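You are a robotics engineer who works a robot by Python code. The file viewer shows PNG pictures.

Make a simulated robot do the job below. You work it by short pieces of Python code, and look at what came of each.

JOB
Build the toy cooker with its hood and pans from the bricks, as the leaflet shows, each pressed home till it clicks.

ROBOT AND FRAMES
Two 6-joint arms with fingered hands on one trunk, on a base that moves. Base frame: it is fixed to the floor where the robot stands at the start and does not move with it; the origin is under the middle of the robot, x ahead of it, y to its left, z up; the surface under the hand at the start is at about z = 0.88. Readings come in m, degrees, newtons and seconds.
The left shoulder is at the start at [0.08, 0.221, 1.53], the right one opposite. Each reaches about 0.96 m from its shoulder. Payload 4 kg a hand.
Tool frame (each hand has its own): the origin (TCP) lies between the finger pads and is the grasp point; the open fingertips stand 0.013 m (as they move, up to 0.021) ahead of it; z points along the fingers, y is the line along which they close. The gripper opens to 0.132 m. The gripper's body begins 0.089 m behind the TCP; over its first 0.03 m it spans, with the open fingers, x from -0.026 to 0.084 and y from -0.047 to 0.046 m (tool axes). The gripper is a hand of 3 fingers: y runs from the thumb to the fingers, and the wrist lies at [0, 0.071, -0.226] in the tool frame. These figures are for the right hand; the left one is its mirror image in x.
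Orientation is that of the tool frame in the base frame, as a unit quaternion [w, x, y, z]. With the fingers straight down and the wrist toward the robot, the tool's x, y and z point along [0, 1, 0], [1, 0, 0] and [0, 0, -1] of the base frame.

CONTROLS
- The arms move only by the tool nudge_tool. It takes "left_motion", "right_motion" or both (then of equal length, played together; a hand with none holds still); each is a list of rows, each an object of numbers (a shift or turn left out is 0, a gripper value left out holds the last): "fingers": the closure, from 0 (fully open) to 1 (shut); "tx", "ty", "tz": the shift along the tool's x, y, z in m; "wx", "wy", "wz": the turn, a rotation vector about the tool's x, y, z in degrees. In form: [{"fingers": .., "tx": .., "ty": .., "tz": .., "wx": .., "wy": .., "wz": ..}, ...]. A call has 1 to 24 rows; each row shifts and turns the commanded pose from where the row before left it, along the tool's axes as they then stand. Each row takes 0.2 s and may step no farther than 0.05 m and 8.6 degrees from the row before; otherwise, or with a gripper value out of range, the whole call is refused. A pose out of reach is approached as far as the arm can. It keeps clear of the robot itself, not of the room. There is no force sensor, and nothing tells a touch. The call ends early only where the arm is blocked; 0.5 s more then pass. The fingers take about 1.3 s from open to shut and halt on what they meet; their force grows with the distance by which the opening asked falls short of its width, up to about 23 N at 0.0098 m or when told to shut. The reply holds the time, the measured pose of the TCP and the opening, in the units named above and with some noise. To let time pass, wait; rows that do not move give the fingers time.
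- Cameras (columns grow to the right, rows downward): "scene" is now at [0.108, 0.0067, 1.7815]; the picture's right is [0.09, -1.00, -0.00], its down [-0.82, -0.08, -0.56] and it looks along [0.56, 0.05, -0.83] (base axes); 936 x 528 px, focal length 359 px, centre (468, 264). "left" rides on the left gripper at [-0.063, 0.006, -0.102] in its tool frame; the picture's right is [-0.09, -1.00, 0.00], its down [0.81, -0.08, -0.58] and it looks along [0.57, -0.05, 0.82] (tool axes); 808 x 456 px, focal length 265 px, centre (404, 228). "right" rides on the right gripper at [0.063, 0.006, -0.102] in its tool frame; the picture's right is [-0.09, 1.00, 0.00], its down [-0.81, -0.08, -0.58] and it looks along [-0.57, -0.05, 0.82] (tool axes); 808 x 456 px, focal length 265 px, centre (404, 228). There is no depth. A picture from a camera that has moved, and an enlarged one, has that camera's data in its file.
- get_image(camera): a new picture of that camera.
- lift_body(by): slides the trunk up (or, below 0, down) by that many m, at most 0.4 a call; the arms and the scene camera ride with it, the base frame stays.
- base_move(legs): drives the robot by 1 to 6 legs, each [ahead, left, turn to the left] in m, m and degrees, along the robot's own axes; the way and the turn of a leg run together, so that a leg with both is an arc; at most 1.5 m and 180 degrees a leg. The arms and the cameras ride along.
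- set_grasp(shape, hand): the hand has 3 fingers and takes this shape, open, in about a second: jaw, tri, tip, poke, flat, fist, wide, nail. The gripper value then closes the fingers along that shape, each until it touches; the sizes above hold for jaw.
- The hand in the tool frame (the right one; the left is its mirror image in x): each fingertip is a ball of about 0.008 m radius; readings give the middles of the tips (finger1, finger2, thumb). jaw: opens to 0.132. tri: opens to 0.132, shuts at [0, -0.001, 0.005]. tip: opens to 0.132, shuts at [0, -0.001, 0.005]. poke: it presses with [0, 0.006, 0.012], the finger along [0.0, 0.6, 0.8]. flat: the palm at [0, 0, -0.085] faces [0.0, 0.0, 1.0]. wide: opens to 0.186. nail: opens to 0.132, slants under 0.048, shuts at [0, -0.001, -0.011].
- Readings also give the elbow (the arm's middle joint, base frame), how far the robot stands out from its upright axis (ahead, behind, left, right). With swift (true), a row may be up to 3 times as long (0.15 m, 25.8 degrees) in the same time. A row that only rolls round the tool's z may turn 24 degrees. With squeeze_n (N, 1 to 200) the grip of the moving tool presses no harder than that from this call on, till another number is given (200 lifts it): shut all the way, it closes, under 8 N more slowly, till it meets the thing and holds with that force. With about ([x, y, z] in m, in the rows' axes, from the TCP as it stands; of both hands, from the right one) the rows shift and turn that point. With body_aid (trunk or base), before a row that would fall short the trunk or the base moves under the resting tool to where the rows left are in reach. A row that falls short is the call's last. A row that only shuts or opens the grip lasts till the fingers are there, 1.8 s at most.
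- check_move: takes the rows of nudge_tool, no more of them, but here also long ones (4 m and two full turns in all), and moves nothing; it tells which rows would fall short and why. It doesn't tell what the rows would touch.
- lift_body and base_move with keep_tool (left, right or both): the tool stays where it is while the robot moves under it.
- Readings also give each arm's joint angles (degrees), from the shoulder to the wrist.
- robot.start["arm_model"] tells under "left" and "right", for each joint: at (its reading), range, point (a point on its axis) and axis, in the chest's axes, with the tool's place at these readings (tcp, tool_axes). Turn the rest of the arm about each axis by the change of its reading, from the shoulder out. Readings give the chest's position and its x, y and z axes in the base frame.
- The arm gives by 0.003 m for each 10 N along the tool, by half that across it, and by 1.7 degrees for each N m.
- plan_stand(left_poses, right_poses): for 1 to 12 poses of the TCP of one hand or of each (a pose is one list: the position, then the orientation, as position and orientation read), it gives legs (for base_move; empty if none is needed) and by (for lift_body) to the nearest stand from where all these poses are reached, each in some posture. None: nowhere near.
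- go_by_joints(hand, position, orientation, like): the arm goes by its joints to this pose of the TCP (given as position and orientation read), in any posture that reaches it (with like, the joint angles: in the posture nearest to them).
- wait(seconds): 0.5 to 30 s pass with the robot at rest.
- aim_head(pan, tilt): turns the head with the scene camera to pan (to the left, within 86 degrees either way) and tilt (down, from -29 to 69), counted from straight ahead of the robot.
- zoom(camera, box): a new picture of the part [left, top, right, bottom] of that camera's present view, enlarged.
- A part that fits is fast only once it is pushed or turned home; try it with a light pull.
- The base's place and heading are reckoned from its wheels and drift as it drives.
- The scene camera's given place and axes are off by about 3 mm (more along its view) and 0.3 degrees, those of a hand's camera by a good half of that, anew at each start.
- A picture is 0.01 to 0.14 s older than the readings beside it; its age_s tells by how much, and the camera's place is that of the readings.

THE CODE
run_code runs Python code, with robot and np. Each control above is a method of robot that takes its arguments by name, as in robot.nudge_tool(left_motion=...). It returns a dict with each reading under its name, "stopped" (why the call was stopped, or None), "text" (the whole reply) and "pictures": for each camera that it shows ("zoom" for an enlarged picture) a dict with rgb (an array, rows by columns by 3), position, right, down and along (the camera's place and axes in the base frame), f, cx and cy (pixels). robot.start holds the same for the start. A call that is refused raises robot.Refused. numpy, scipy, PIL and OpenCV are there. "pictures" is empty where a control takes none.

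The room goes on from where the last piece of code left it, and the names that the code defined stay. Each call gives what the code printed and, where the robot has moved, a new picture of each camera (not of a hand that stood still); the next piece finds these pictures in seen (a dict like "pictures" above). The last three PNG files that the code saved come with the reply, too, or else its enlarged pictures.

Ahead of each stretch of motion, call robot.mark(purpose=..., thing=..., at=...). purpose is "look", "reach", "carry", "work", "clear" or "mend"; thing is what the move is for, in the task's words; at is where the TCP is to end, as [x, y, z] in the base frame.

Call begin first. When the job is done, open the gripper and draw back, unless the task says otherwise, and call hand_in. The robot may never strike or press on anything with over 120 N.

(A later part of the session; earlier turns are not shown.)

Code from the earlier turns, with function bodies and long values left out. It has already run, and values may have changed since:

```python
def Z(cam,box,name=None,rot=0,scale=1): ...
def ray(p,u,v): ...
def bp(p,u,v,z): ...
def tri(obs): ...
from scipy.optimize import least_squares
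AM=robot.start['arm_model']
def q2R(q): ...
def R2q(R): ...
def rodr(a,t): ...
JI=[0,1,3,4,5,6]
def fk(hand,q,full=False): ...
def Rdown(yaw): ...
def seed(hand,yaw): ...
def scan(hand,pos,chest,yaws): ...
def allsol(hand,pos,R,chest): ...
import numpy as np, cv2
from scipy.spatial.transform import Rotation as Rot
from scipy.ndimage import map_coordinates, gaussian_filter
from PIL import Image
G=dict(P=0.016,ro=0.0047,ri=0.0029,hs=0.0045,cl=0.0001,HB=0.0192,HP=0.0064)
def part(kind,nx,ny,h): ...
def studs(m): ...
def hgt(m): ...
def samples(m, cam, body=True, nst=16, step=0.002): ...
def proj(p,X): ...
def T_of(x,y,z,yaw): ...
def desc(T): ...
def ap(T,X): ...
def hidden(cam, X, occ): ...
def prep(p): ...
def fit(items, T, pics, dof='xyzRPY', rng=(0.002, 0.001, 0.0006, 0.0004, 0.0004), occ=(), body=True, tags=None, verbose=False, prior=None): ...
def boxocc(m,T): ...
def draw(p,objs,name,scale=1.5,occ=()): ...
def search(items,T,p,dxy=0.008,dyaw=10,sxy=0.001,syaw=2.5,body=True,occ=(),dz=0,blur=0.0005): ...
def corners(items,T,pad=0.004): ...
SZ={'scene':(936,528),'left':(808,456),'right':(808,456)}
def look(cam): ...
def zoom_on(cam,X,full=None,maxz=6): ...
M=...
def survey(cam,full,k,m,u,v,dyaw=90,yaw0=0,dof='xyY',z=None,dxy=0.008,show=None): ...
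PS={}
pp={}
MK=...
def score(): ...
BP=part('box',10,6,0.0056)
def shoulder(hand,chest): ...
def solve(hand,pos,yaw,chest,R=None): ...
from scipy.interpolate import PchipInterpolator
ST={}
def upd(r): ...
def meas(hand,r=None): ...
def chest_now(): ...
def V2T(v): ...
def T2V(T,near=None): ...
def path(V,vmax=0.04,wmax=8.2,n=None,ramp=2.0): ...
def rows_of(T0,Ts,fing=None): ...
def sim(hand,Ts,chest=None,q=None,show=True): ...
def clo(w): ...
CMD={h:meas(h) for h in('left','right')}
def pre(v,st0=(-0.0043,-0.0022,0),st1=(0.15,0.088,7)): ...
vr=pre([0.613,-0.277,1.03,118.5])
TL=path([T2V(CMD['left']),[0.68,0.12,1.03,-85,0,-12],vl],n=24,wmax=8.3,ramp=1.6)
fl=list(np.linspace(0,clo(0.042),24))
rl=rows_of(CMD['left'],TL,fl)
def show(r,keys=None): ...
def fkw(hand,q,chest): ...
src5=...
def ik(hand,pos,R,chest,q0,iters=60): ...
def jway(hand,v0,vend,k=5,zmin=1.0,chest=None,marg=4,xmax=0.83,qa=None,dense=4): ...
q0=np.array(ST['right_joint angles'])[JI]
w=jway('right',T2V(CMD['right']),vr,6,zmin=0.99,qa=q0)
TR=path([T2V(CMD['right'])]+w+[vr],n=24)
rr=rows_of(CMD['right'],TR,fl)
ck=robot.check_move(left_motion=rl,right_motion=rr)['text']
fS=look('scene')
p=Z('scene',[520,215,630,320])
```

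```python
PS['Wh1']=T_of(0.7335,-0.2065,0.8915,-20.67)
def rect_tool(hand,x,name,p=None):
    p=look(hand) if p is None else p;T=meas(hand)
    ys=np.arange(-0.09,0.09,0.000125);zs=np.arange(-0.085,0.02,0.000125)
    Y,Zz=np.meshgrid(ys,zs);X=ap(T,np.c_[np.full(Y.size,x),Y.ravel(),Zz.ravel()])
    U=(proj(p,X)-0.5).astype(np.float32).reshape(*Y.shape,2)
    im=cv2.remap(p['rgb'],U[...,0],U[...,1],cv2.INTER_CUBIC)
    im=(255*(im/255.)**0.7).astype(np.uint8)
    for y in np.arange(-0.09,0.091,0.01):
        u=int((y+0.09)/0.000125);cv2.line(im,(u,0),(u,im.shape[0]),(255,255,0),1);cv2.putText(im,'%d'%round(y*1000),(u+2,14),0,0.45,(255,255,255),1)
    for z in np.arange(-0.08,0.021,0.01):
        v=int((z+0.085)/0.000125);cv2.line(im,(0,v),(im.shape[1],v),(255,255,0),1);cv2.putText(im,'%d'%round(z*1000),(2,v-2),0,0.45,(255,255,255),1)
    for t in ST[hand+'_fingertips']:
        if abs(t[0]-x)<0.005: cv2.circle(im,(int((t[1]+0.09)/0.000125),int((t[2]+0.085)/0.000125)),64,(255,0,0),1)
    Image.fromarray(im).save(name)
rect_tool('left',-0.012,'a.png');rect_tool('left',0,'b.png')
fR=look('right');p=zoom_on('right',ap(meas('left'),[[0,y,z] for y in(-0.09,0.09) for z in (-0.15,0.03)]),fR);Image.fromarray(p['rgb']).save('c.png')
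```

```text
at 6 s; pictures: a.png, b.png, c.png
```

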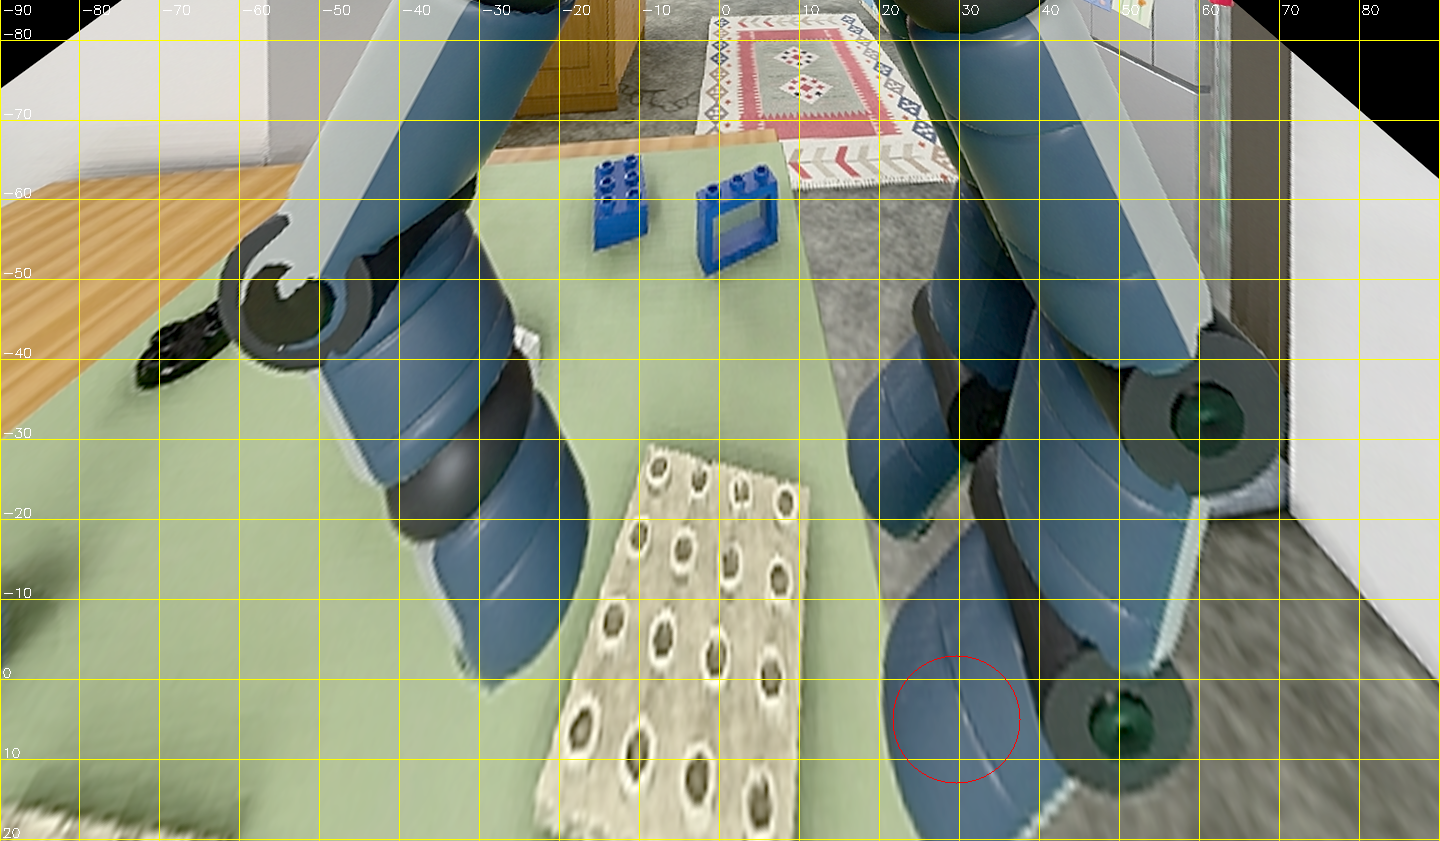

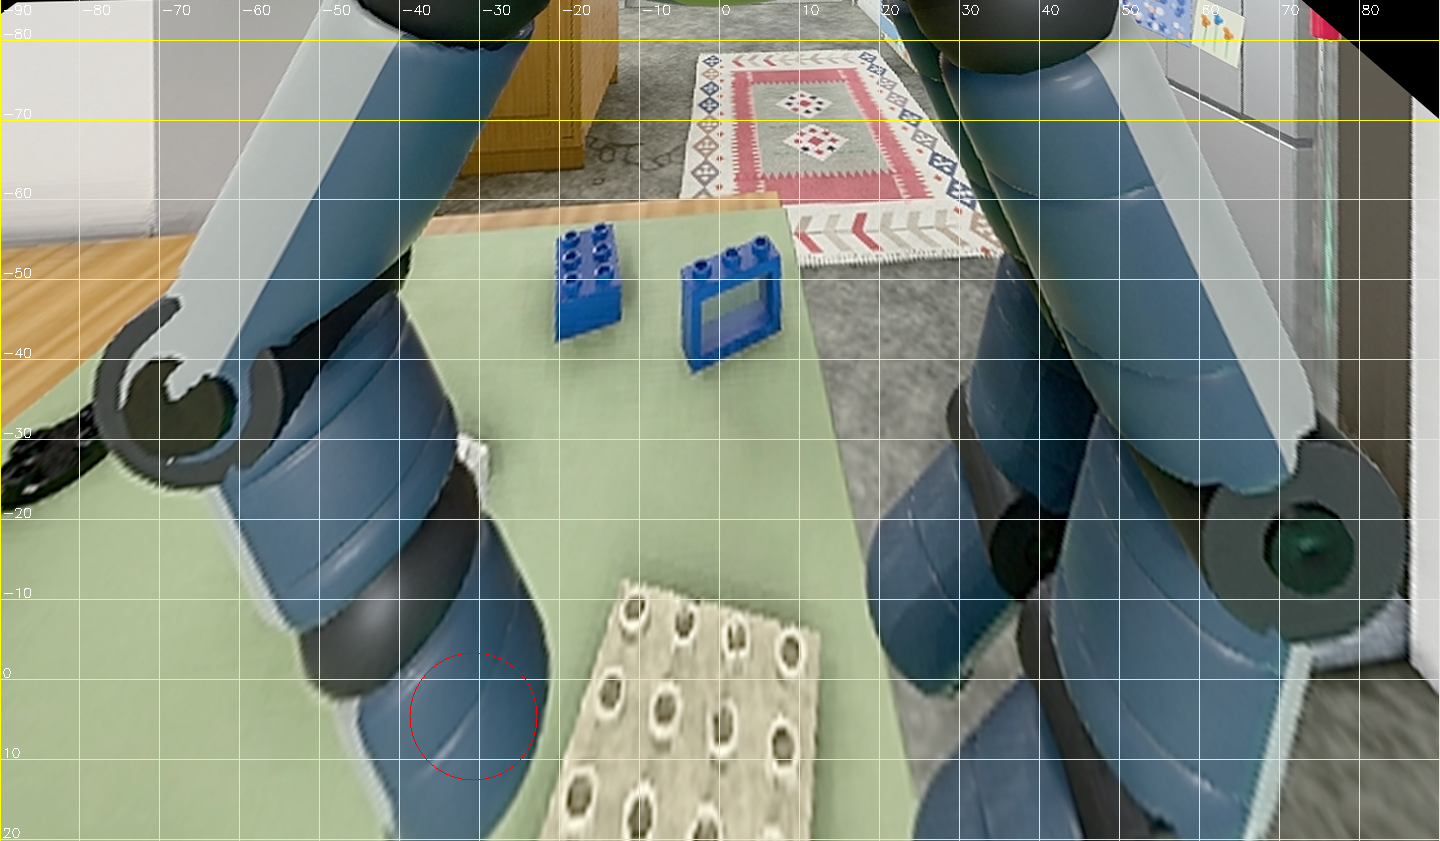

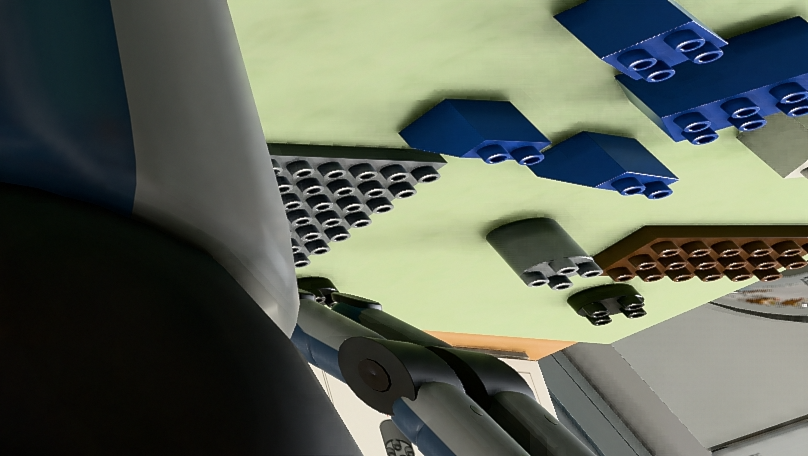

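```python
fL=look('left');fR=look('right')
CAL=[]
def refit(cam,k,T0,full=None,dof='xyzRPY',m=None,dxy=0.007,dyaw=4,occ=(),pad=0.009,dz=0):
    m=M[MK[k]] if m is None else m
    p=zoom_on(cam,corners(m,T0,pad),full)
    T,s_=search(m,T0,p,dxy=dxy,dyaw=dyaw,sxy=0.001,syaw=2,occ=occ,dz=dz)
    T,info=fit(m,T,[p],dof='xyzY',rng=(0.001,0.0007,0.0005),occ=occ)
    T,info=fit(m,T,[p],dof=dof,rng=(0.0005,0.0004,0.0003,0.0003),occ=occ)
    print(cam,k,desc(T),{a:round(b,3) for a,b in info.items()},round(s_,2));return T,p
for k in ('T2','T1','B24b','B23a'):
    T,p=refit('left',k,PS[k],fL,dof='xyzY')
for k in ('Wh1','B23c','W2'):
    T,p=refit('right',k,PS[k],fR,dof='xyzY')
def tipview(hand,full,tips,T,name):
    ims=[]
    for t,rad in zip(tips,(0.008,0.008,0.009)):
        X=ap(T,t)[0];p=zoom_on(hand,X+0.013*np.array([[1,0,0],[-1,0,0],[0,1,0],[0,-1,0],[0,0,1],[0,0,-1]]),full)
        im=p['rgb'].copy();d=X-p['position'];L=np.linalg.norm(d);d/=L;e1=np.cross(d,[1,0,0]);e1/=np.linalg.norm(e1);e2=np.cross(d,e1)
        a=np.linspace(0,6.283,60)
        for u in proj(p,X+rad*(np.outer(np.cos(a),e1)+np.outer(np.sin(a),e2))): cv2.circle(im,(int(u[0]),int(u[1])),1,(255,0,0),-1)
        ims.append(im[:,150:660])
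    return np.hstack(ims)
Image.fromarray(np.vstack([tipview(h,f,ST[h+'_fingertips'],meas(h),'') for h,f in (('left',fL),('right',fR))])).save('a.png')
```

```text
left T2 xyz 0.6156 -0.1479 0.8930 yaw -9.52 pitch 0.00 roll 0.00 {'n': 707, 'inl': 0.826, 'rms': 0.047} 0.45
left T1 xyz 0.7551 -0.0859 0.8930 yaw -2.82 pitch 0.00 roll 0.00 {'n': 698, 'inl': 0.749, 'rms': 0.047} 0.42
left B24b xyz 0.8427 -0.1107 0.8923 yaw 77.89 pitch 0.00 roll 0.00 {'n': 405, 'inl': 0.756, 'rms': 0.058} 0.58
left B23a xyz 0.8207 -0.0183 0.8921 yaw -84.89 pitch 0.00 roll 0.00 {'n': 298, 'inl': 0.795, 'rms': 0.053} 0.54
right Wh1 xyz 0.7364 -0.2021 0.8890 yaw -20.95 pitch 0.00 roll 0.00 {'n': 392, 'inl': 0.684, 'rms': 0.064} 0.49
right B23c xyz 0.6975 -0.2951 0.8884 yaw -67.44 pitch 0.00 roll 0.00 {'n': 294, 'inl': 0.803, 'rms': 0.063} 0.57
right W2 xyz 0.6191 -0.2682 0.8856 yaw 28.57 pitch 0.00 roll 0.00 {'n': 238, 'inl': 0.71, 'rms': 0.051} 0.62
at 6 s; pictures: a.png
```

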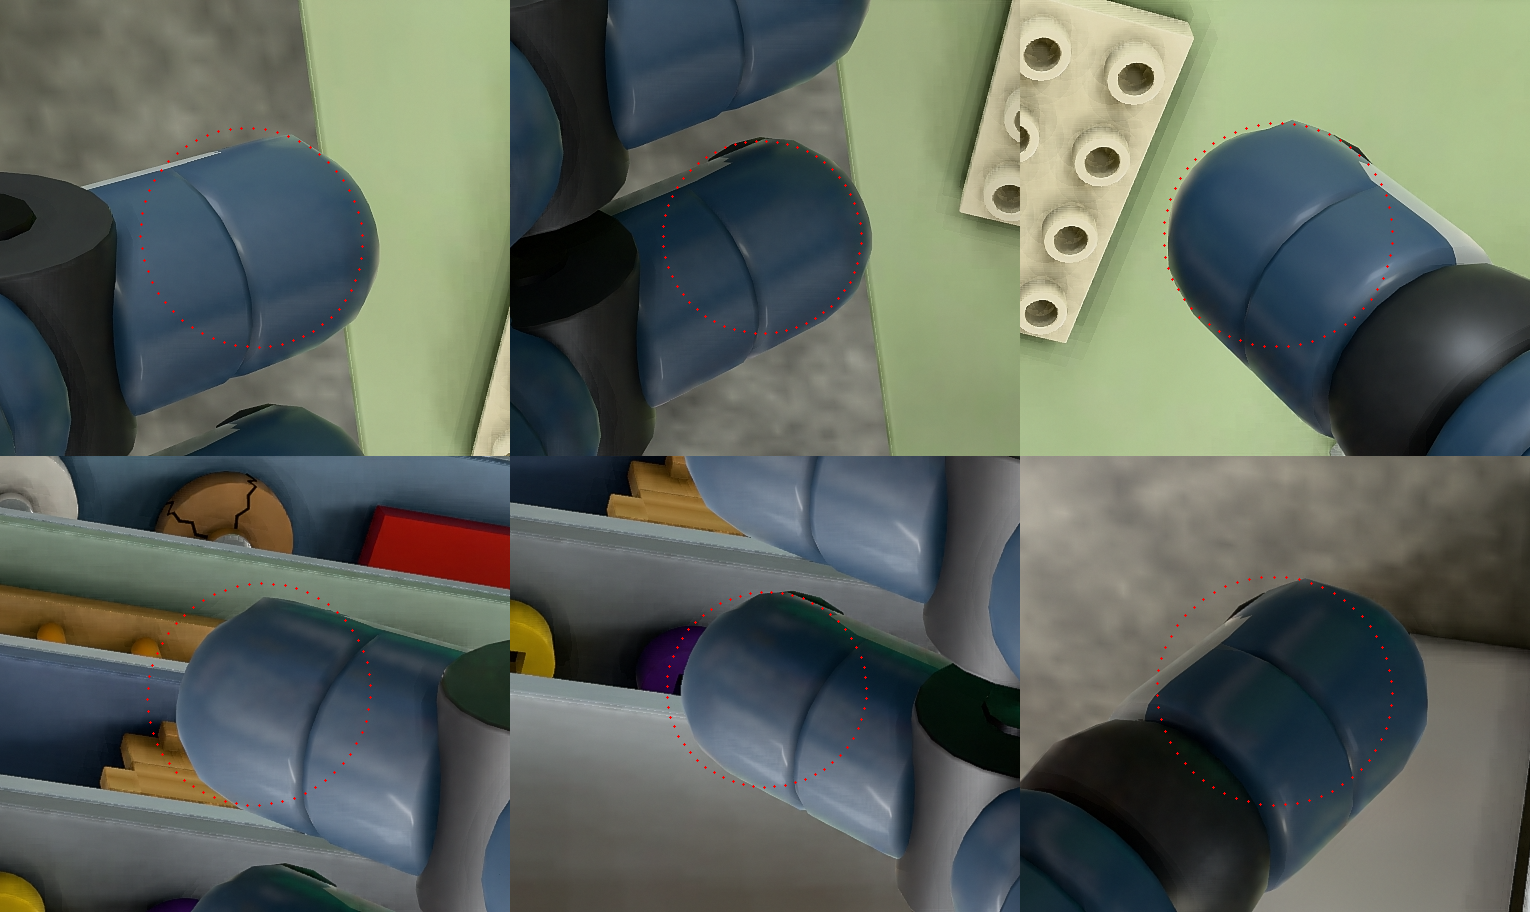

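```python
robot.mark(purpose='reach',thing='the two window bricks',at=[0.758,0.083,1.03])
r=upd(robot.base_move(legs=[[0.1595,0.0806,7]]))
for h in CMD: CMD[h]=meas(h)
show(r);print(r['text'])
```

```text
t 8.3 stopped None
  left [ 7.675000e-01  7.840000e-02  1.030200e+00 -1.722964e+02  1.726000e-01
 -1.508000e-01] cmd [ 7.675000e-01  7.840000e-02  1.030200e+00 -1.722964e+02  1.726000e-01
 -1.508000e-01] w 0.0419 q [-34.2, 25.9, 0.0, 78.6, -23.3, -71.3, -143.9]
  right [ 6.130000e-01 -2.821000e-01  1.031200e+00  1.182392e+02 -2.222000e-01
 -5.590000e-02] cmd [ 6.130000e-01 -2.821000e-01  1.031200e+00  1.182392e+02 -2.222000e-01
 -5.590000e-02] w 0.0418 q [24.4, -6.2, 0.0, 120.3, -26.8, -83.4, -140.3]
clock: 8.3
left_position: [0.7675, 0.0784, 1.0302]
left_orientation: [-0.002, 0.753, -0.658, 0.0]
left_grip_width: 0.0419
left_shape: jaw
left_fingertips: [[-0.0126, 0.0296, 0.0049], [0.0113, 0.0293, 0.005], [-0.0001, -0.0308, 0.0045]]
left_joint angles: [-34.2, 25.9, 0.0, 78.6, -23.3, -71.3, -143.9]
left_elbow: [0.3878, 0.2245, 1.2086]
right_position: [0.613, -0.2821, 1.0312]
right_orientation: [0.0, -0.244, 0.97, -0.002]
right_grip_width: 0.0418
right_shape: jaw
right_fingertips: [[0.0119, 0.0287, 0.005], [-0.0119, 0.0297, 0.005], [0.0001, -0.0304, 0.0036]]
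right_joint angles: [24.4, -6.2, 0.0, 120.3, -26.8, -83.4, -140.3]
right_elbow: [0.263, -0.119, 1.1538]
trunk travel left (down, up): [-0.783, 0.057]
robot x, y, heading: [0.1603, 0.0863, 6.6]
stands out: [0.67, 0.29, 0.32, 0.49]
chest position: [0.1674, 0.0909, 1.5308]
chest axes: [[0.9931, 0.117, -0.0036], [-0.117, 0.9931, 0.0002], [0.0036, 0.0002, 1.0]]
head pan, tilt: [5.2, 55.7]
at 8 s; pictures: scene, right, left
```

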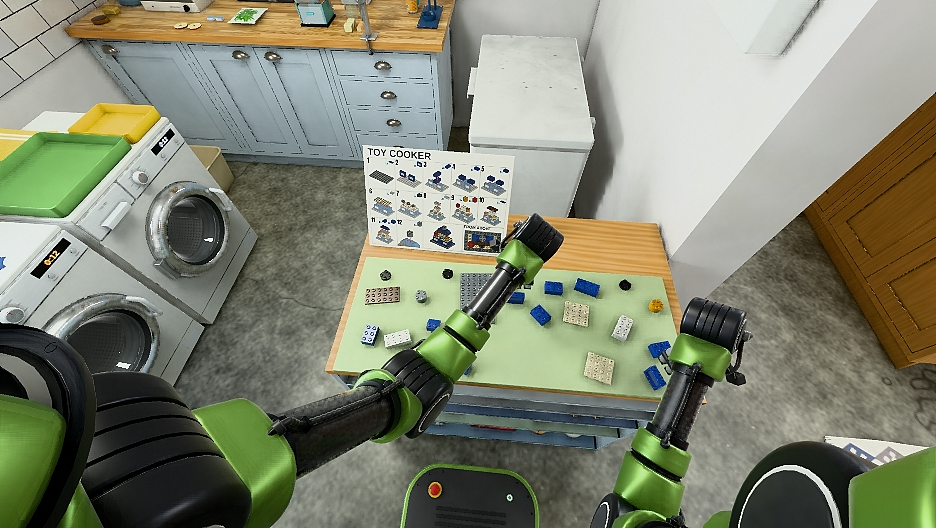

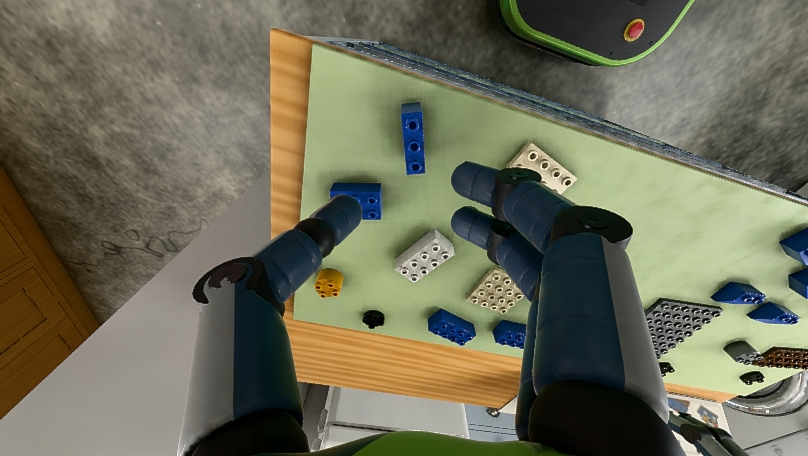

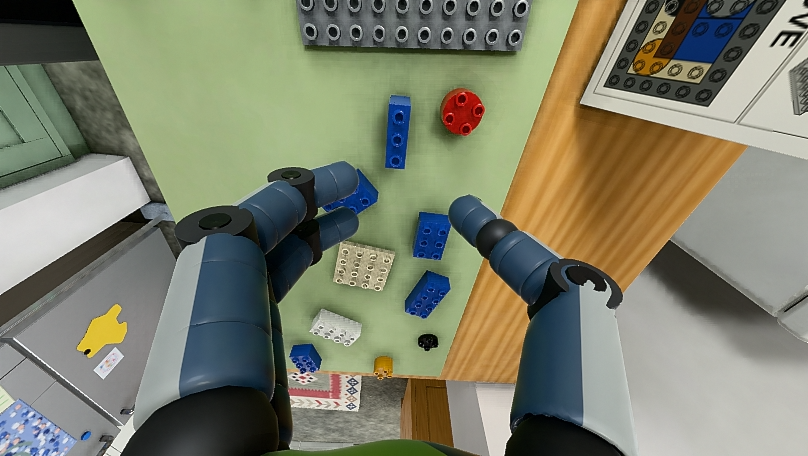

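```python
fL=look('left');fR=look('right')
TB0=T_of(0.748,0.1904,0.8931,191.86)
PW={k:v.copy() for k,v in PS.items()}
T,pa=refit('left','W1',PS['W1'],fL,dof='xyzY');PW['W1']=T
T,pb=refit('left','R',PS['R'],fL,dof='xyzY');PW['R']=T
TB,pc=refit('left','BP',TB0,fL,m=BP,dxy=0.006)
T,pd=refit('right','W2',PS['W2'],fR,dof='xyzY');PW['W2']=T
T,pe=refit('right','Wh1',PS['Wh1'],fR,dof='xyzY');PW['Wh1']=T
for gam in (0.5,1.0,1.5):
    for m,T,p in ((M['W'],PW['W1'],pa),(M['Rd'],PW['R'],pb),(BP,TB,pc),(M['W'],PW['W2'],pd),(M['B24'],PW['Wh1'],pe)):
        im=(p['rgb'].astype(np.float32)/255.)**gam
        p['_im']=[gaussian_filter(im[...,c],0.8) for c in range(3)]
        print(gam,[round(fit(m,T,[p],dof='xyzY',rng=(0.0005,0.0004,0.0003),tags=tg)[0][2,3],4) for tg in (None,(0,1),(2,3,4))])
draw(pa,[(M['W'],PW['W1'])],'a.png');draw(pc,[(BP,TB)],'b.png');draw(pd,[(M['W'],PW['W2'])],'c.png')
```

```text
left W1 xyz 0.7606 0.0818 0.8909 yaw -82.55 pitch 0.00 roll 0.00 {'n': 201, 'inl': 0.856, 'rms': 0.055} 0.6
left R xyz 0.8078 0.1069 0.8910 yaw -16.49 pitch 0.00 roll 0.00 {'n': 201, 'inl': 0.756, 'rms': 0.056} 0.57
left BP xyz 0.7494 0.1864 0.8928 yaw -168.30 pitch 0.17 roll 0.18 {'n': 630, 'inl': 0.975, 'rms': 0.047} 0.19
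right W2 xyz 0.6129 -0.2728 0.8901 yaw 28.31 pitch 0.00 roll 0.00 {'n': 201, 'inl': 0.786, 'rms': 0.043} 0.56
right Wh1 xyz 0.7346 -0.2046 0.8905 yaw -21.05 pitch 0.00 roll 0.00 {'n': 409, 'inl': 0.748, 'rms': 0.053} 0.41
0.5 [np.float64(0.891), np.float64(0.8927), np.float64(0.8906)]
0.5 [np.float64(0.891), np.float64(0.8927), np.float64(0.8903)]
0.5 [np.float64(0.8928), np.float64(0.8928), np.float64(0.8927)]
0.5 [np.float64(0.89), np.float64(0.8905), np.float64(0.8898)]
0.5 [np.float64(0.8906), np.float64(0.8908), np.float64(0.89)]
1.0 [np.float64(0.8909), np.float64(0.8926), np.float64(0.8906)]
1.0 [np.float64(0.8911), np.float64(0.8926), np.float64(0.8905)]
1.0 [np.float64(0.8927), np.float64(0.8928), np.float64(0.8926)]
1.0 [np.float64(0.8901), np.float64(0.8907), np.float64(0.89)]
1.0 [np.float64(0.8906), np.float64(0.8908), np.float64(0.89)]
1.5 [np.float64(0.8909), np.float64(0.8927), np.float64(0.8906)]
1.5 [np.float64(0.8912), np.float64(0.8926), np.float64(0.8907)]
1.5 [np.float64(0.8927), np.float64(0.8928), np.float64(0.8926)]
1.5 [np.float64(0.8901), np.float64(0.8908), np.float64(0.89)]
1.5 [np.float64(0.8906), np.float64(0.8909), np.float64(0.89)]
at 8 s; pictures: a.png, b.png, c.png
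```

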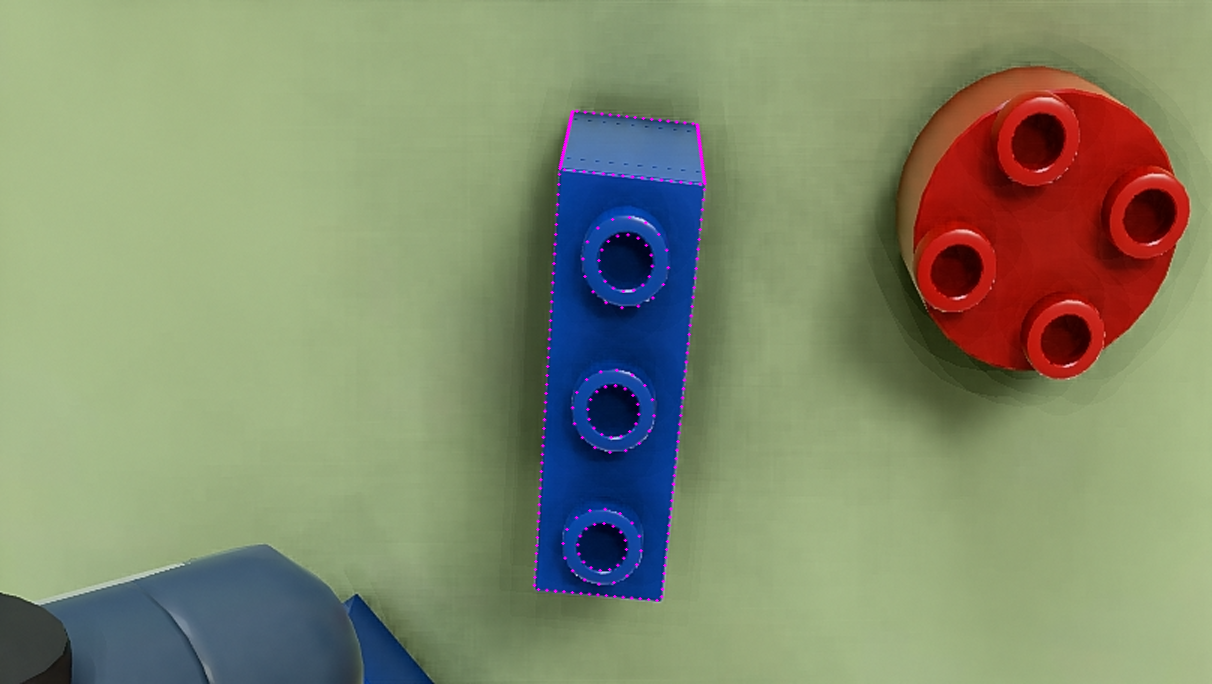

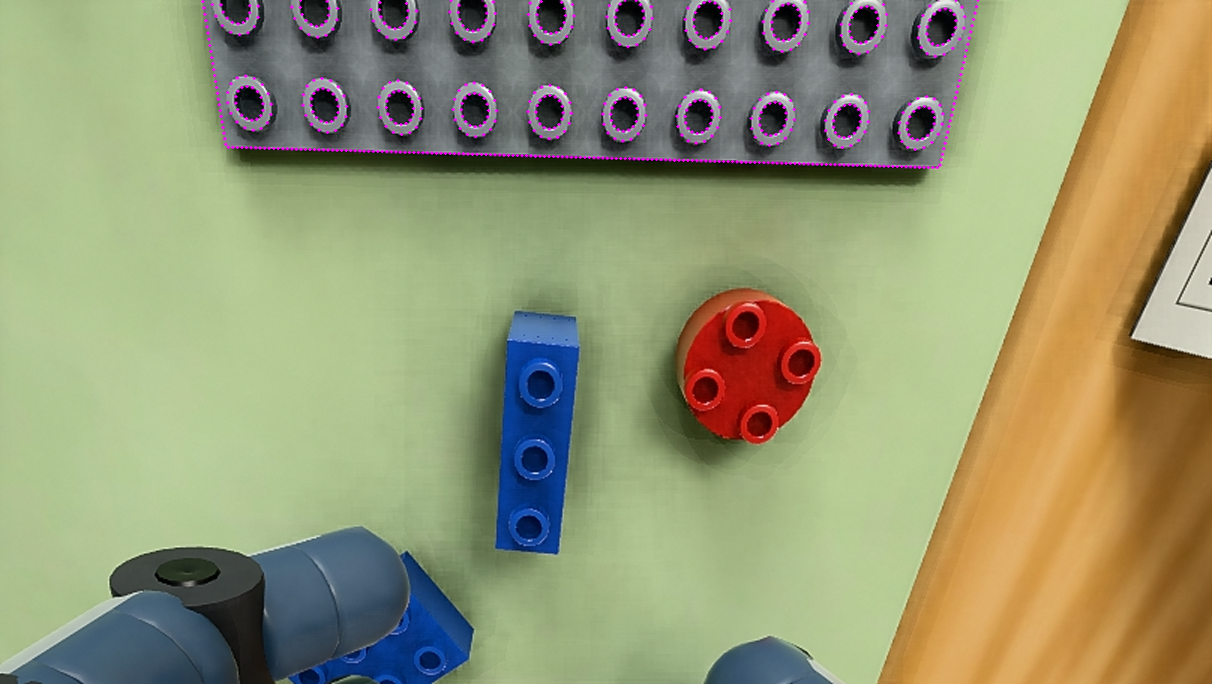

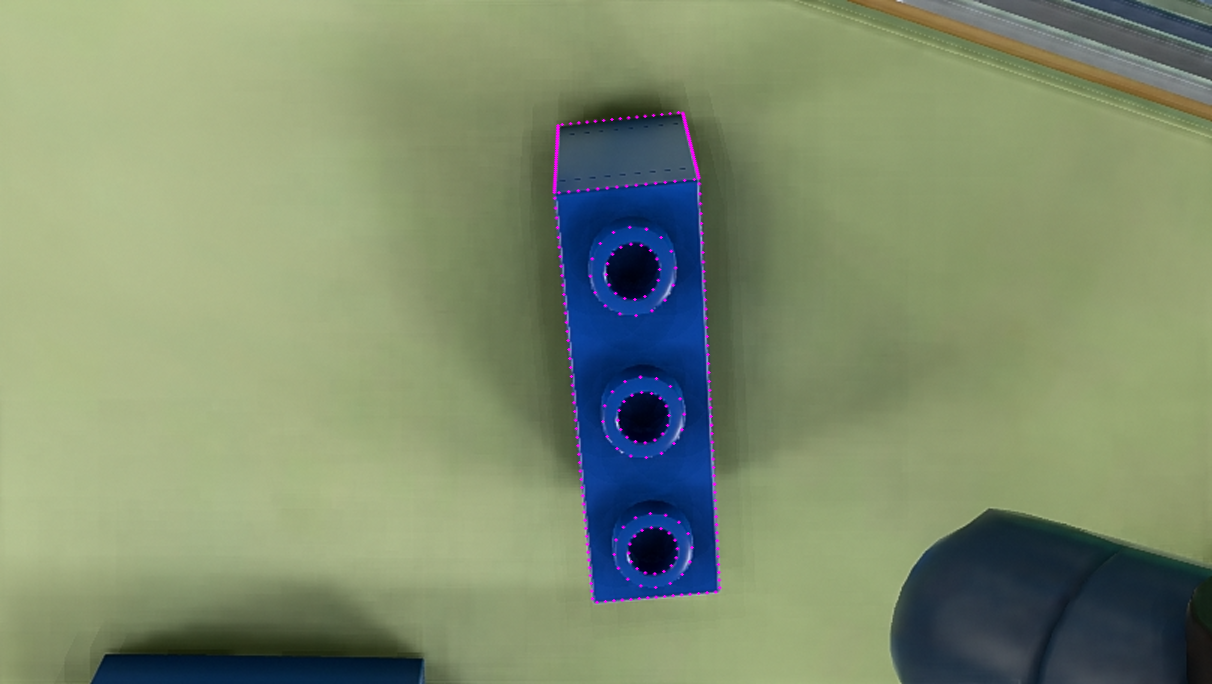

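```python
def camT(p):
    T=np.eye(4);R=np.stack([p['right'],p['down'],p['along']],1);U,_,Vt=np.linalg.svd(R);T[:3,:3]=U@Vt;T[:3,3]=p.get('pos0',p['position']);return T
TC={}
for h,f in (('left',fL),('right',fR)):
    A=np.linalg.inv(meas(h))@camT(f);B=np.linalg.inv(meas(h,robot.start))@camT(robot.start['pictures'][h])
    print(h,A[:3,3].round(5),B[:3,3].round(5),np.degrees(Rot.from_matrix(A[:3,:3]@B[:3,:3].T).as_rotvec()).round(3))
    T=np.eye(4);T[:3,3]=(A[:3,3]+B[:3,3])/2;T[:3,:3]=Rot.from_matrix([A[:3,:3],B[:3,:3]]).mean().as_matrix();TC[h]=T
DC={'left':np.array([0.0006,0.0006,0.001]),'right':np.array([0.0014,-0.0021,-0.001])}
def fixp(cam,p):
    if cam in DC:
        p['pos0']=np.array(p['position']);p['tool']=camT(p)@np.linalg.inv(TC[cam]);p['position']=p['pos0']+p['tool'][:3,:3]@DC[cam]
    return p
def look(cam): return fixp(cam,robot.get_image(camera=cam)['pictures'][cam])
def zoom_on(cam,X,full=None,maxz=6):
    if full is None: full=look(cam)
    W,H=SZ[cam];U=proj(full,X);lo=U.min(0);hi=U.max(0)
    lo=np.maximum(lo,0);hi=np.minimum(hi,[W,H]);c=(lo+hi)/2
    w=min(W,max(hi[0]-lo[0],(hi[1]-lo[1])*W/H,W/maxz));h=w*H/W
    x0=np.clip(c[0]-w/2,0,W-w);y0=np.clip(c[1]-h/2,0,H-h)
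    return fixp(cam,robot.zoom(camera=cam,box=[int(x0),int(y0),int(min(W,np.ceil(x0+w))),int(min(H,np.ceil(y0+h)))])['pictures']['zoom'])
G['cl']=0.00027;ZM=0.8917
np.set_printoptions(suppress=True,linewidth=160)
fL=look('left');fR=look('right')
PW['W1'],pa=refit('left','W1',PW['W1'],fL,dof='xyzY',dxy=0.003)
PW['R'],pa=refit('left','R',PW['R'],fL,dof='xyzY',dxy=0.003)
PW['W2'],pd=refit('right','W2',PW['W2'],fR,dof='xyzY',dxy=0.004)
TB,pc=refit('left','BP',TB,fL,m=BP,dxy=0.003,dof='xyzY')
def yawof(T): return float(np.degrees(np.arctan2(T[1,0],T[0,0])))
def near(a,b,per=360): return b+(a-b+per/2)%per-per/2
OPEN={'left':0.042,'right':0.042}
def sync(*hs):
    for h in hs or ('left','right'): CMD[h]=meas(h)
def go(left=None,right=None,lw=None,rw=None,n=None,check=True,quiet=False,vmax=0.04,wmax=8.2,ramp=2.0,wspan=(0,1),**kw):
    W={'left':left,'right':right};Wd={'left':lw,'right':rw};V={}
    for h in W:
        if W[h] is not None:
            v0=T2V(CMD[h],W[h][0][3]);V[h]=[v0]+list(W[h])
    if n is None: n=max(len(path(V[h],vmax,wmax,ramp=ramp)) for h in V)
    Ts={h:path(V[h],vmax,wmax,n=n,ramp=ramp) for h in V};R_={}
    for h in V:
        f=None
        if Wd[h] is not None:
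            s=np.clip(((np.arange(n)+1)/n-wspan[0])/(wspan[1]-wspan[0]),0,1);f=[clo(OPEN[h]+(Wd[h]-OPEN[h])*x) if x>0 else None for x in s]
        R_[h]=rows_of(CMD[h],Ts[h],f)
    nch=int(np.ceil(n/24));cuts=[round(n*i/nch) for i in range(nch+1)]
    for a,b in zip(cuts[:-1],cuts[1:]):
        arg={h+'_motion':R_[h][a:b] for h in V}
        if check:
            ck=robot.check_move(**arg)['text']
            if 'every row is in reach' not in ck: print(ck);raise RuntimeError('not in reach')
        r=upd(robot.nudge_tool(**arg,**kw))
        for h in V: CMD[h]=Ts[h][b-1]
        if r['stopped']: print('STOPPED',r['stopped'],r['text']);break
    for h in V:
        if Wd[h] is not None: OPEN[h]=Wd[h]
    if not quiet:
        for h in V: print(' t',r['clock'],h,n,'rows; meas',T2V(meas(h)).round(4),'err mm',((meas(h)-CMD[h])[:3,3]*1000).round(1),'w',r[h+'_grip_width'],'chest z',r['chest position'][2])
    return r
def grip(lw=None,rw=None,**kw):
    arg={}
    if lw is not None: arg['left_motion']=[{'fingers':clo(lw)}];OPEN['left']=lw
    if rw is not None: arg['right_motion']=[{'fingers':clo(rw)}];OPEN['right']=rw
    r=upd(robot.nudge_tool(**arg,**kw))
    for h in ('left','right'):
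        if h+'_motion' in arg: print(' t',r['clock'],h,'w',r[h+'_grip_width'],'tips',r[h+'_fingertips'],'pos',r[h+'_position'],r['stopped'])
    return r
vl=[*PW['W1'][:2,3],0.932,near(yawof(PW['W1'])+90,-172,180)];vr=[*PW['W2'][:2,3],0.932,near(yawof(PW['W2'])+90,118,180)]
print(vl,vr)
robot.mark(purpose='reach',thing='the two window bricks',at=vl[:3])
r=go(left=[[vl[0],vl[1],0.97,vl[3]],vl],right=[[vr[0],vr[1],0.97,vr[3]],vr],lw=0.032,rw=0.032,vmax=0.03)
```

```text
left [-0.06497  0.00729 -0.10265] [-0.06293  0.00698 -0.10159] [ 0.121  0.081 -0.046]
right [ 0.06226  0.00688 -0.10227] [ 0.06275  0.00468 -0.10203] [ 0.075 -0.119  0.097]
left W1 xyz 0.7601 0.0818 0.8917 yaw -82.50 pitch 0.00 roll 0.00 {'n': 201, 'inl': 0.905, 'rms': 0.045} 0.52
left R xyz 0.8071 0.1064 0.8911 yaw -16.46 pitch 0.00 roll 0.00 {'n': 199, 'inl': 0.849, 'rms': 0.053} 0.54
right W2 xyz 0.6124 -0.2754 0.8918 yaw 28.21 pitch 0.00 roll 0.00 {'n': 201, 'inl': 0.791, 'rms': 0.059} 0.57
left BP xyz 0.7489 0.1857 0.8918 yaw -168.30 pitch 0.17 roll 0.18 {'n': 632, 'inl': 0.968, 'rms': 0.051} 0.18
[np.float64(0.7600511673322091), np.float64(0.08176904125832923), 0.932, -172.4963023817814] [np.float64(0.612416916807429), np.float64(-0.2753535717301311), 0.932, 118.20831763587026]
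 t 10.8 left 5 rows; meas [   0.7585    0.0815    0.9315 -172.2964    0.1835   -0.3125] err mm [-1.6 -0.3 -0.5] w 0.0326 chest z 1.5297
 t 10.8 right 5 rows; meas [  0.6107  -0.2761   0.9343 118.1281   0.       0.    ] err mm [-1.7 -0.7  2.3] w 0.0331 chest z 1.5297
at 11 s; pictures: scene, right, left, 110_zoom.png, 111_zoom.png, 112_zoom.png
```

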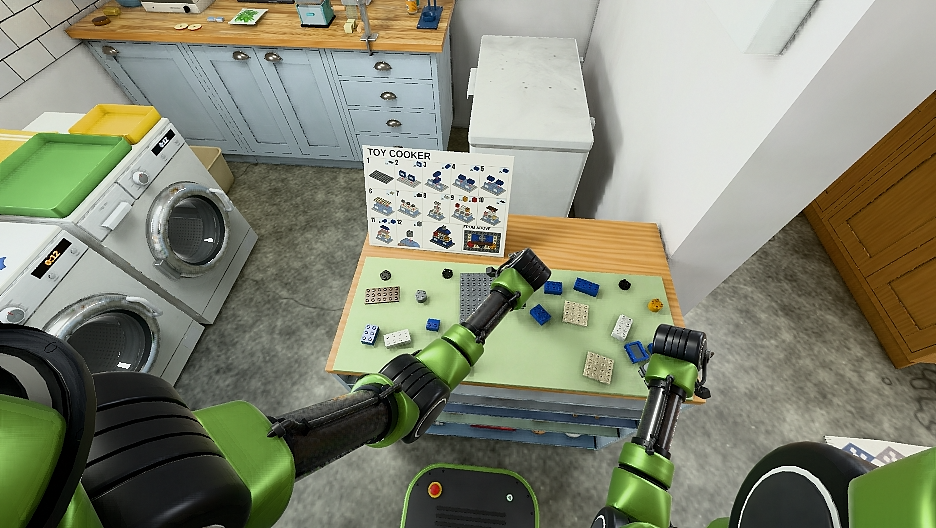

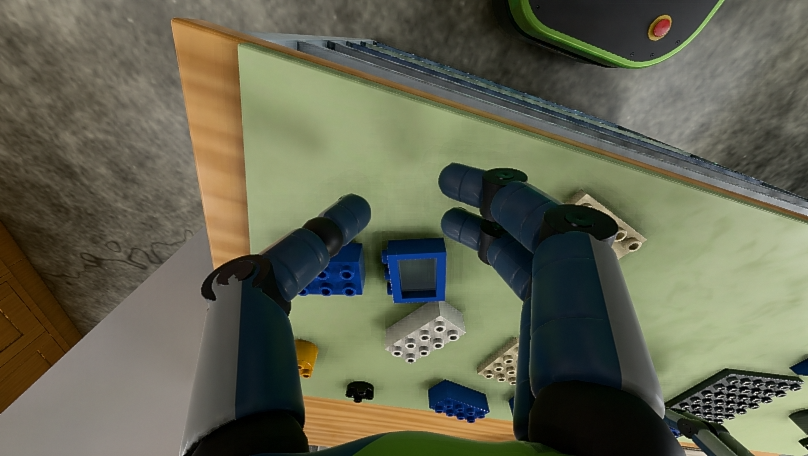

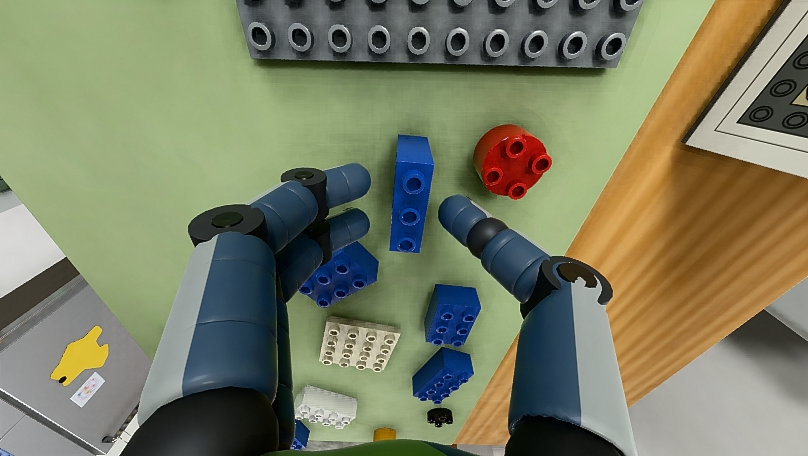

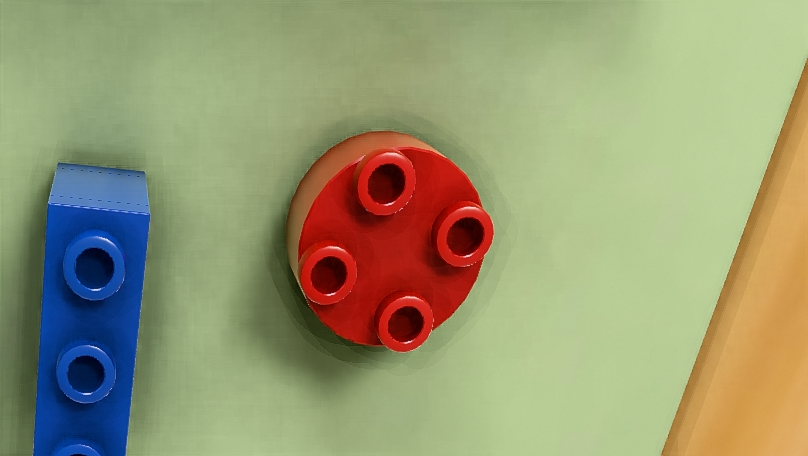

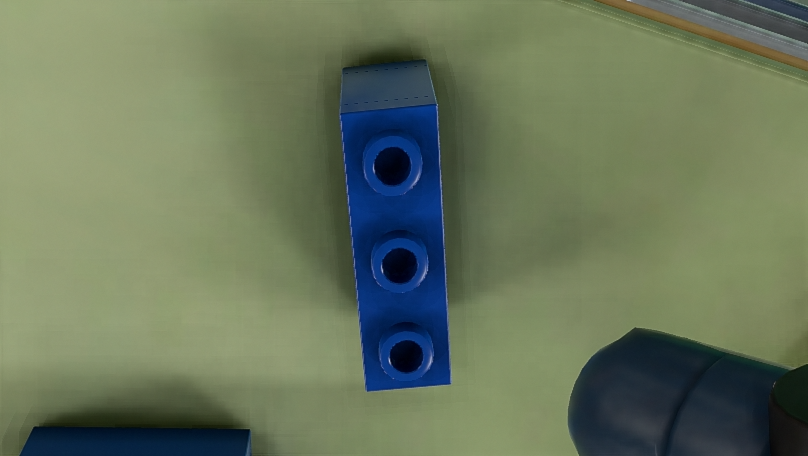

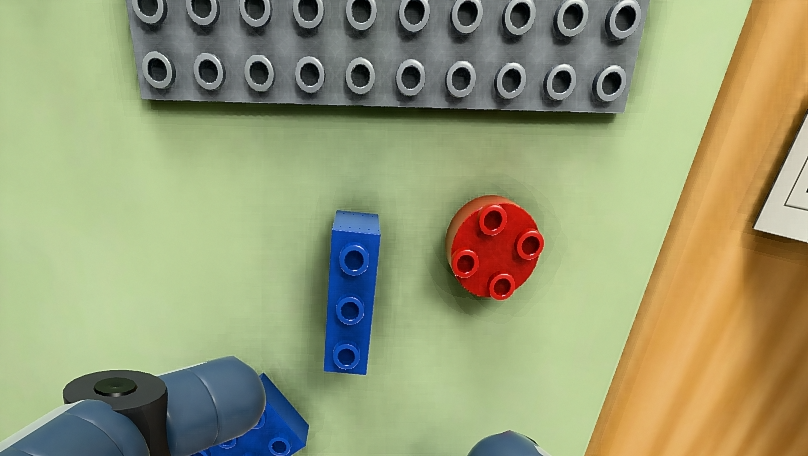

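```python
print(r['text'])
fL=look('left');fR=look('right');fS=look('scene')
print(T2V(fL['tool']).round(4),T2V(fR['tool']).round(4))
for k in ('B23c','Wh1'):
    T,p=refit('right',k,PW[k],fR,dof='xyzY')
T,p=refit('left','W1',PW['W1'],fL,dof='xyzY')
p=Z('right',[340,210,480,320],'a.png',scale=1.5)
p=Z('scene',[590,300,720,410],'b.png',scale=1.5)
p=Z('left',[280,380,400,456],'c.png',scale=1.2)
```

```text
clock: 10.8
left_position: [0.7585, 0.0815, 0.9315]
left_orientation: [-0.003, 0.753, -0.658, 0.001]
left_grip_width: 0.0326
left_shape: jaw
left_fingertips: [[-0.0124, 0.024, 0.0054], [0.0117, 0.024, 0.0047], [-0.0004, -0.0254, 0.0035]]
left_joint angles: [-34.2, 24.5, 0.0, 64.2, -26.5, -56.9, -136.5]
left_elbow: [0.3802, 0.229, 1.205]
right_position: [0.6107, -0.2761, 0.9343]
right_orientation: [0.0, -0.243, 0.97, 0.0]
right_grip_width: 0.0331
right_shape: jaw
right_fingertips: [[0.0113, 0.0239, 0.0052], [-0.0117, 0.0245, 0.0052], [0.0008, -0.0249, 0.0036]]
right_joint angles: [23.4, -8.9, 0.0, 106.4, -29.0, -69.3, -131.5]
right_elbow: [0.2471, -0.1143, 1.1546]
left joints allow a turn about the tool's z of: [20.0, -70.0]
right joints allow a turn about the tool's z of: [70.0, -30.0]
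trunk travel left (down, up): [-0.783, 0.057]
robot x, y, heading: [0.1602, 0.0862, 6.6]
stands out: [0.66, 0.29, 0.319, 0.482]
chest position: [0.1633, 0.089, 1.5297]
chest axes: [[0.9932, 0.1167, -0.0021], [-0.1167, 0.9932, 0.001], [0.0022, -0.0008, 1.0]]
head pan, tilt: [5.2, 55.7]
[   0.7593    0.0822    0.9319 -172.3285    0.269    -0.1645] [  0.611   -0.276    0.9341 118.2823  -0.0605  -0.1343]
right B23c xyz 0.6938 -0.3004 0.8918 yaw -67.75 pitch 0.00 roll 0.00 {'n': 319, 'inl': 0.611, 'rms': 0.038} 0.28
right Wh1 xyz 0.7342 -0.2075 0.8918 yaw -21.02 pitch 0.00 roll 0.00 {'n': 395, 'inl': 0.724, 'rms': 0.049} 0.39
left W1 xyz 0.7599 0.0822 0.8911 yaw -82.24 pitch 0.00 roll 0.00 {'n': 240, 'inl': 0.858, 'rms': 0.057} 0.6
at 11 s; pictures: a.png, b.png, c.png
```

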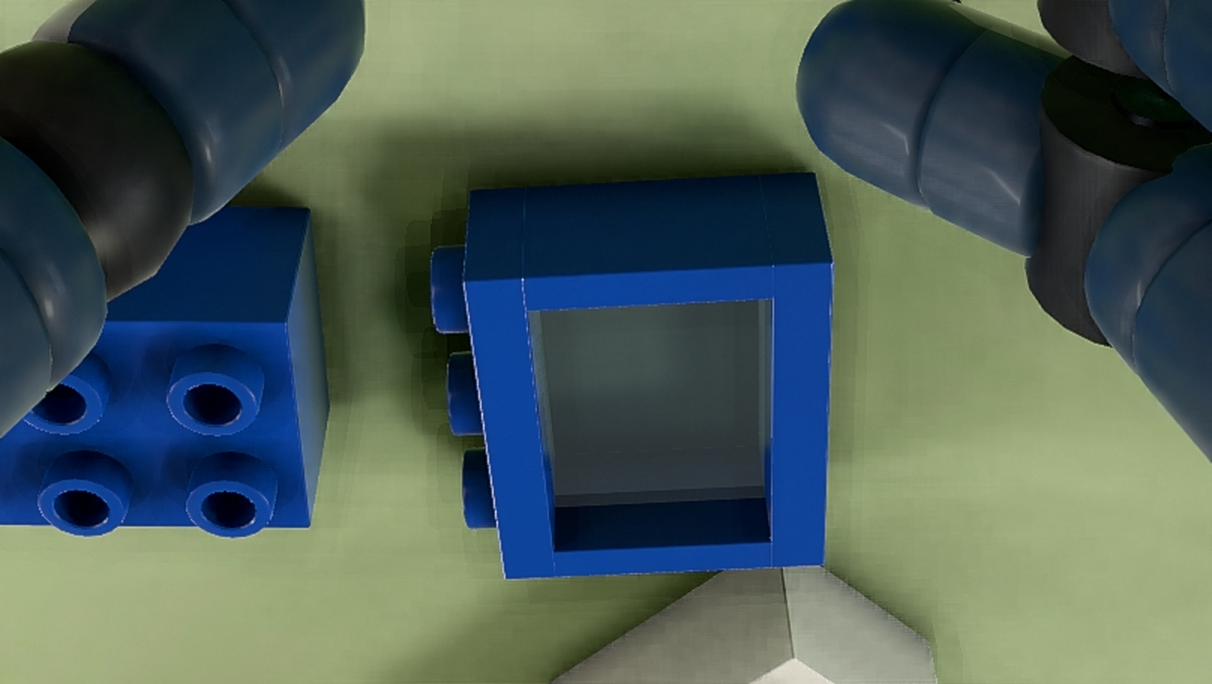

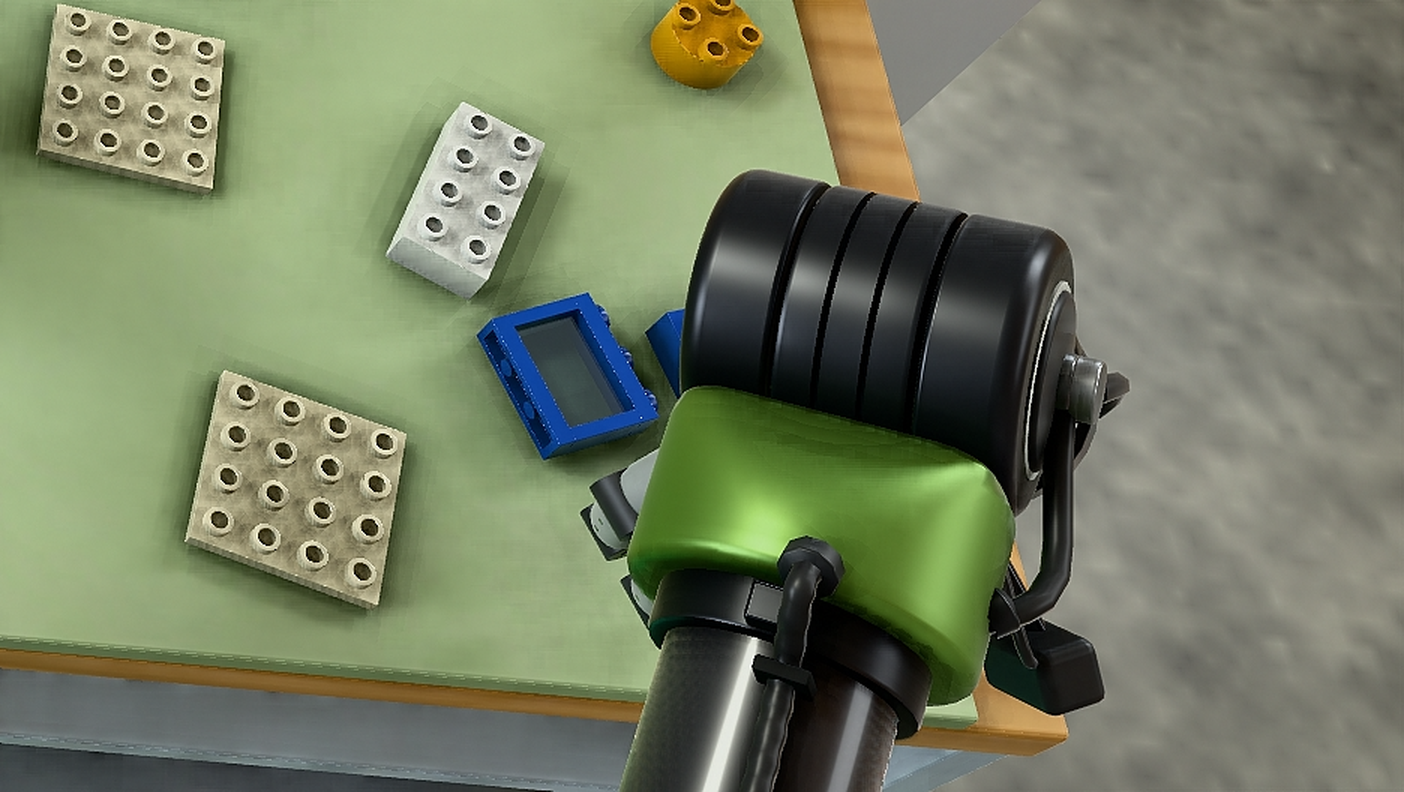

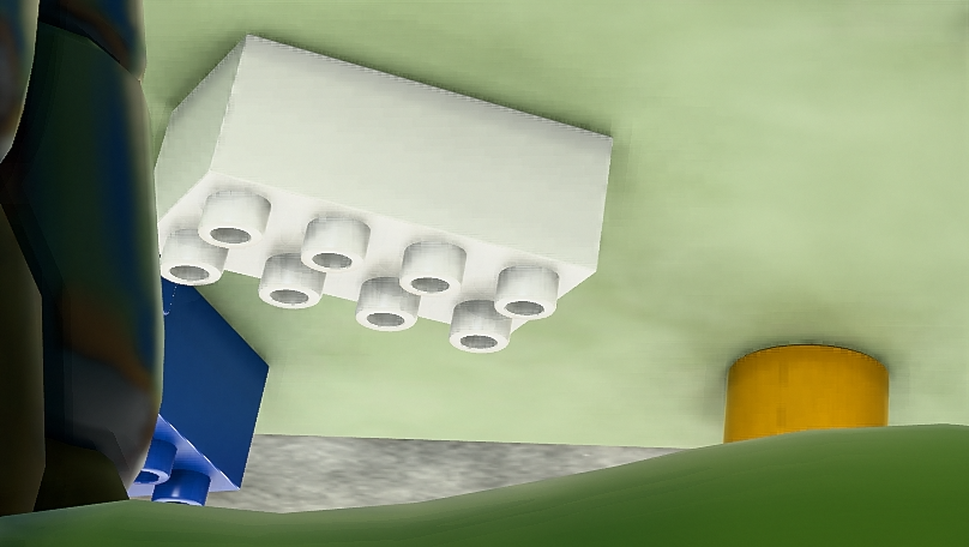

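```python
PW['W1']=T
robot.mark(purpose='reach',thing='window brick',at=[0.76,0.082,0.932])
r=grip(lw=0.0)
fL=look('left')
T,p=refit('left','W1',PW['W1'],fL,dxy=0.004)
print(desc(np.linalg.inv(fL['tool'])@T))
draw(p,[(M['W'],T)],'a.png')
```

```text
t 12.6 left w 0.004 tips [[-0.0121, 0.0081, 0.0056], [0.0118, 0.0075, 0.0061], [-0.0004, -0.0118, 0.0035]] pos [0.7581, 0.0835, 0.9335] None
left W1 xyz 0.7631 0.0823 0.8917 yaw -82.45 pitch -0.47 roll 4.24 {'n': 198, 'inl': 0.662, 'rms': 0.043} 0.39
xyz 0.0003 -0.0025 0.0412 yaw 0.15 pitch 0.55 roll -176.01
at 13 s; pictures: scene, left, a.png
```

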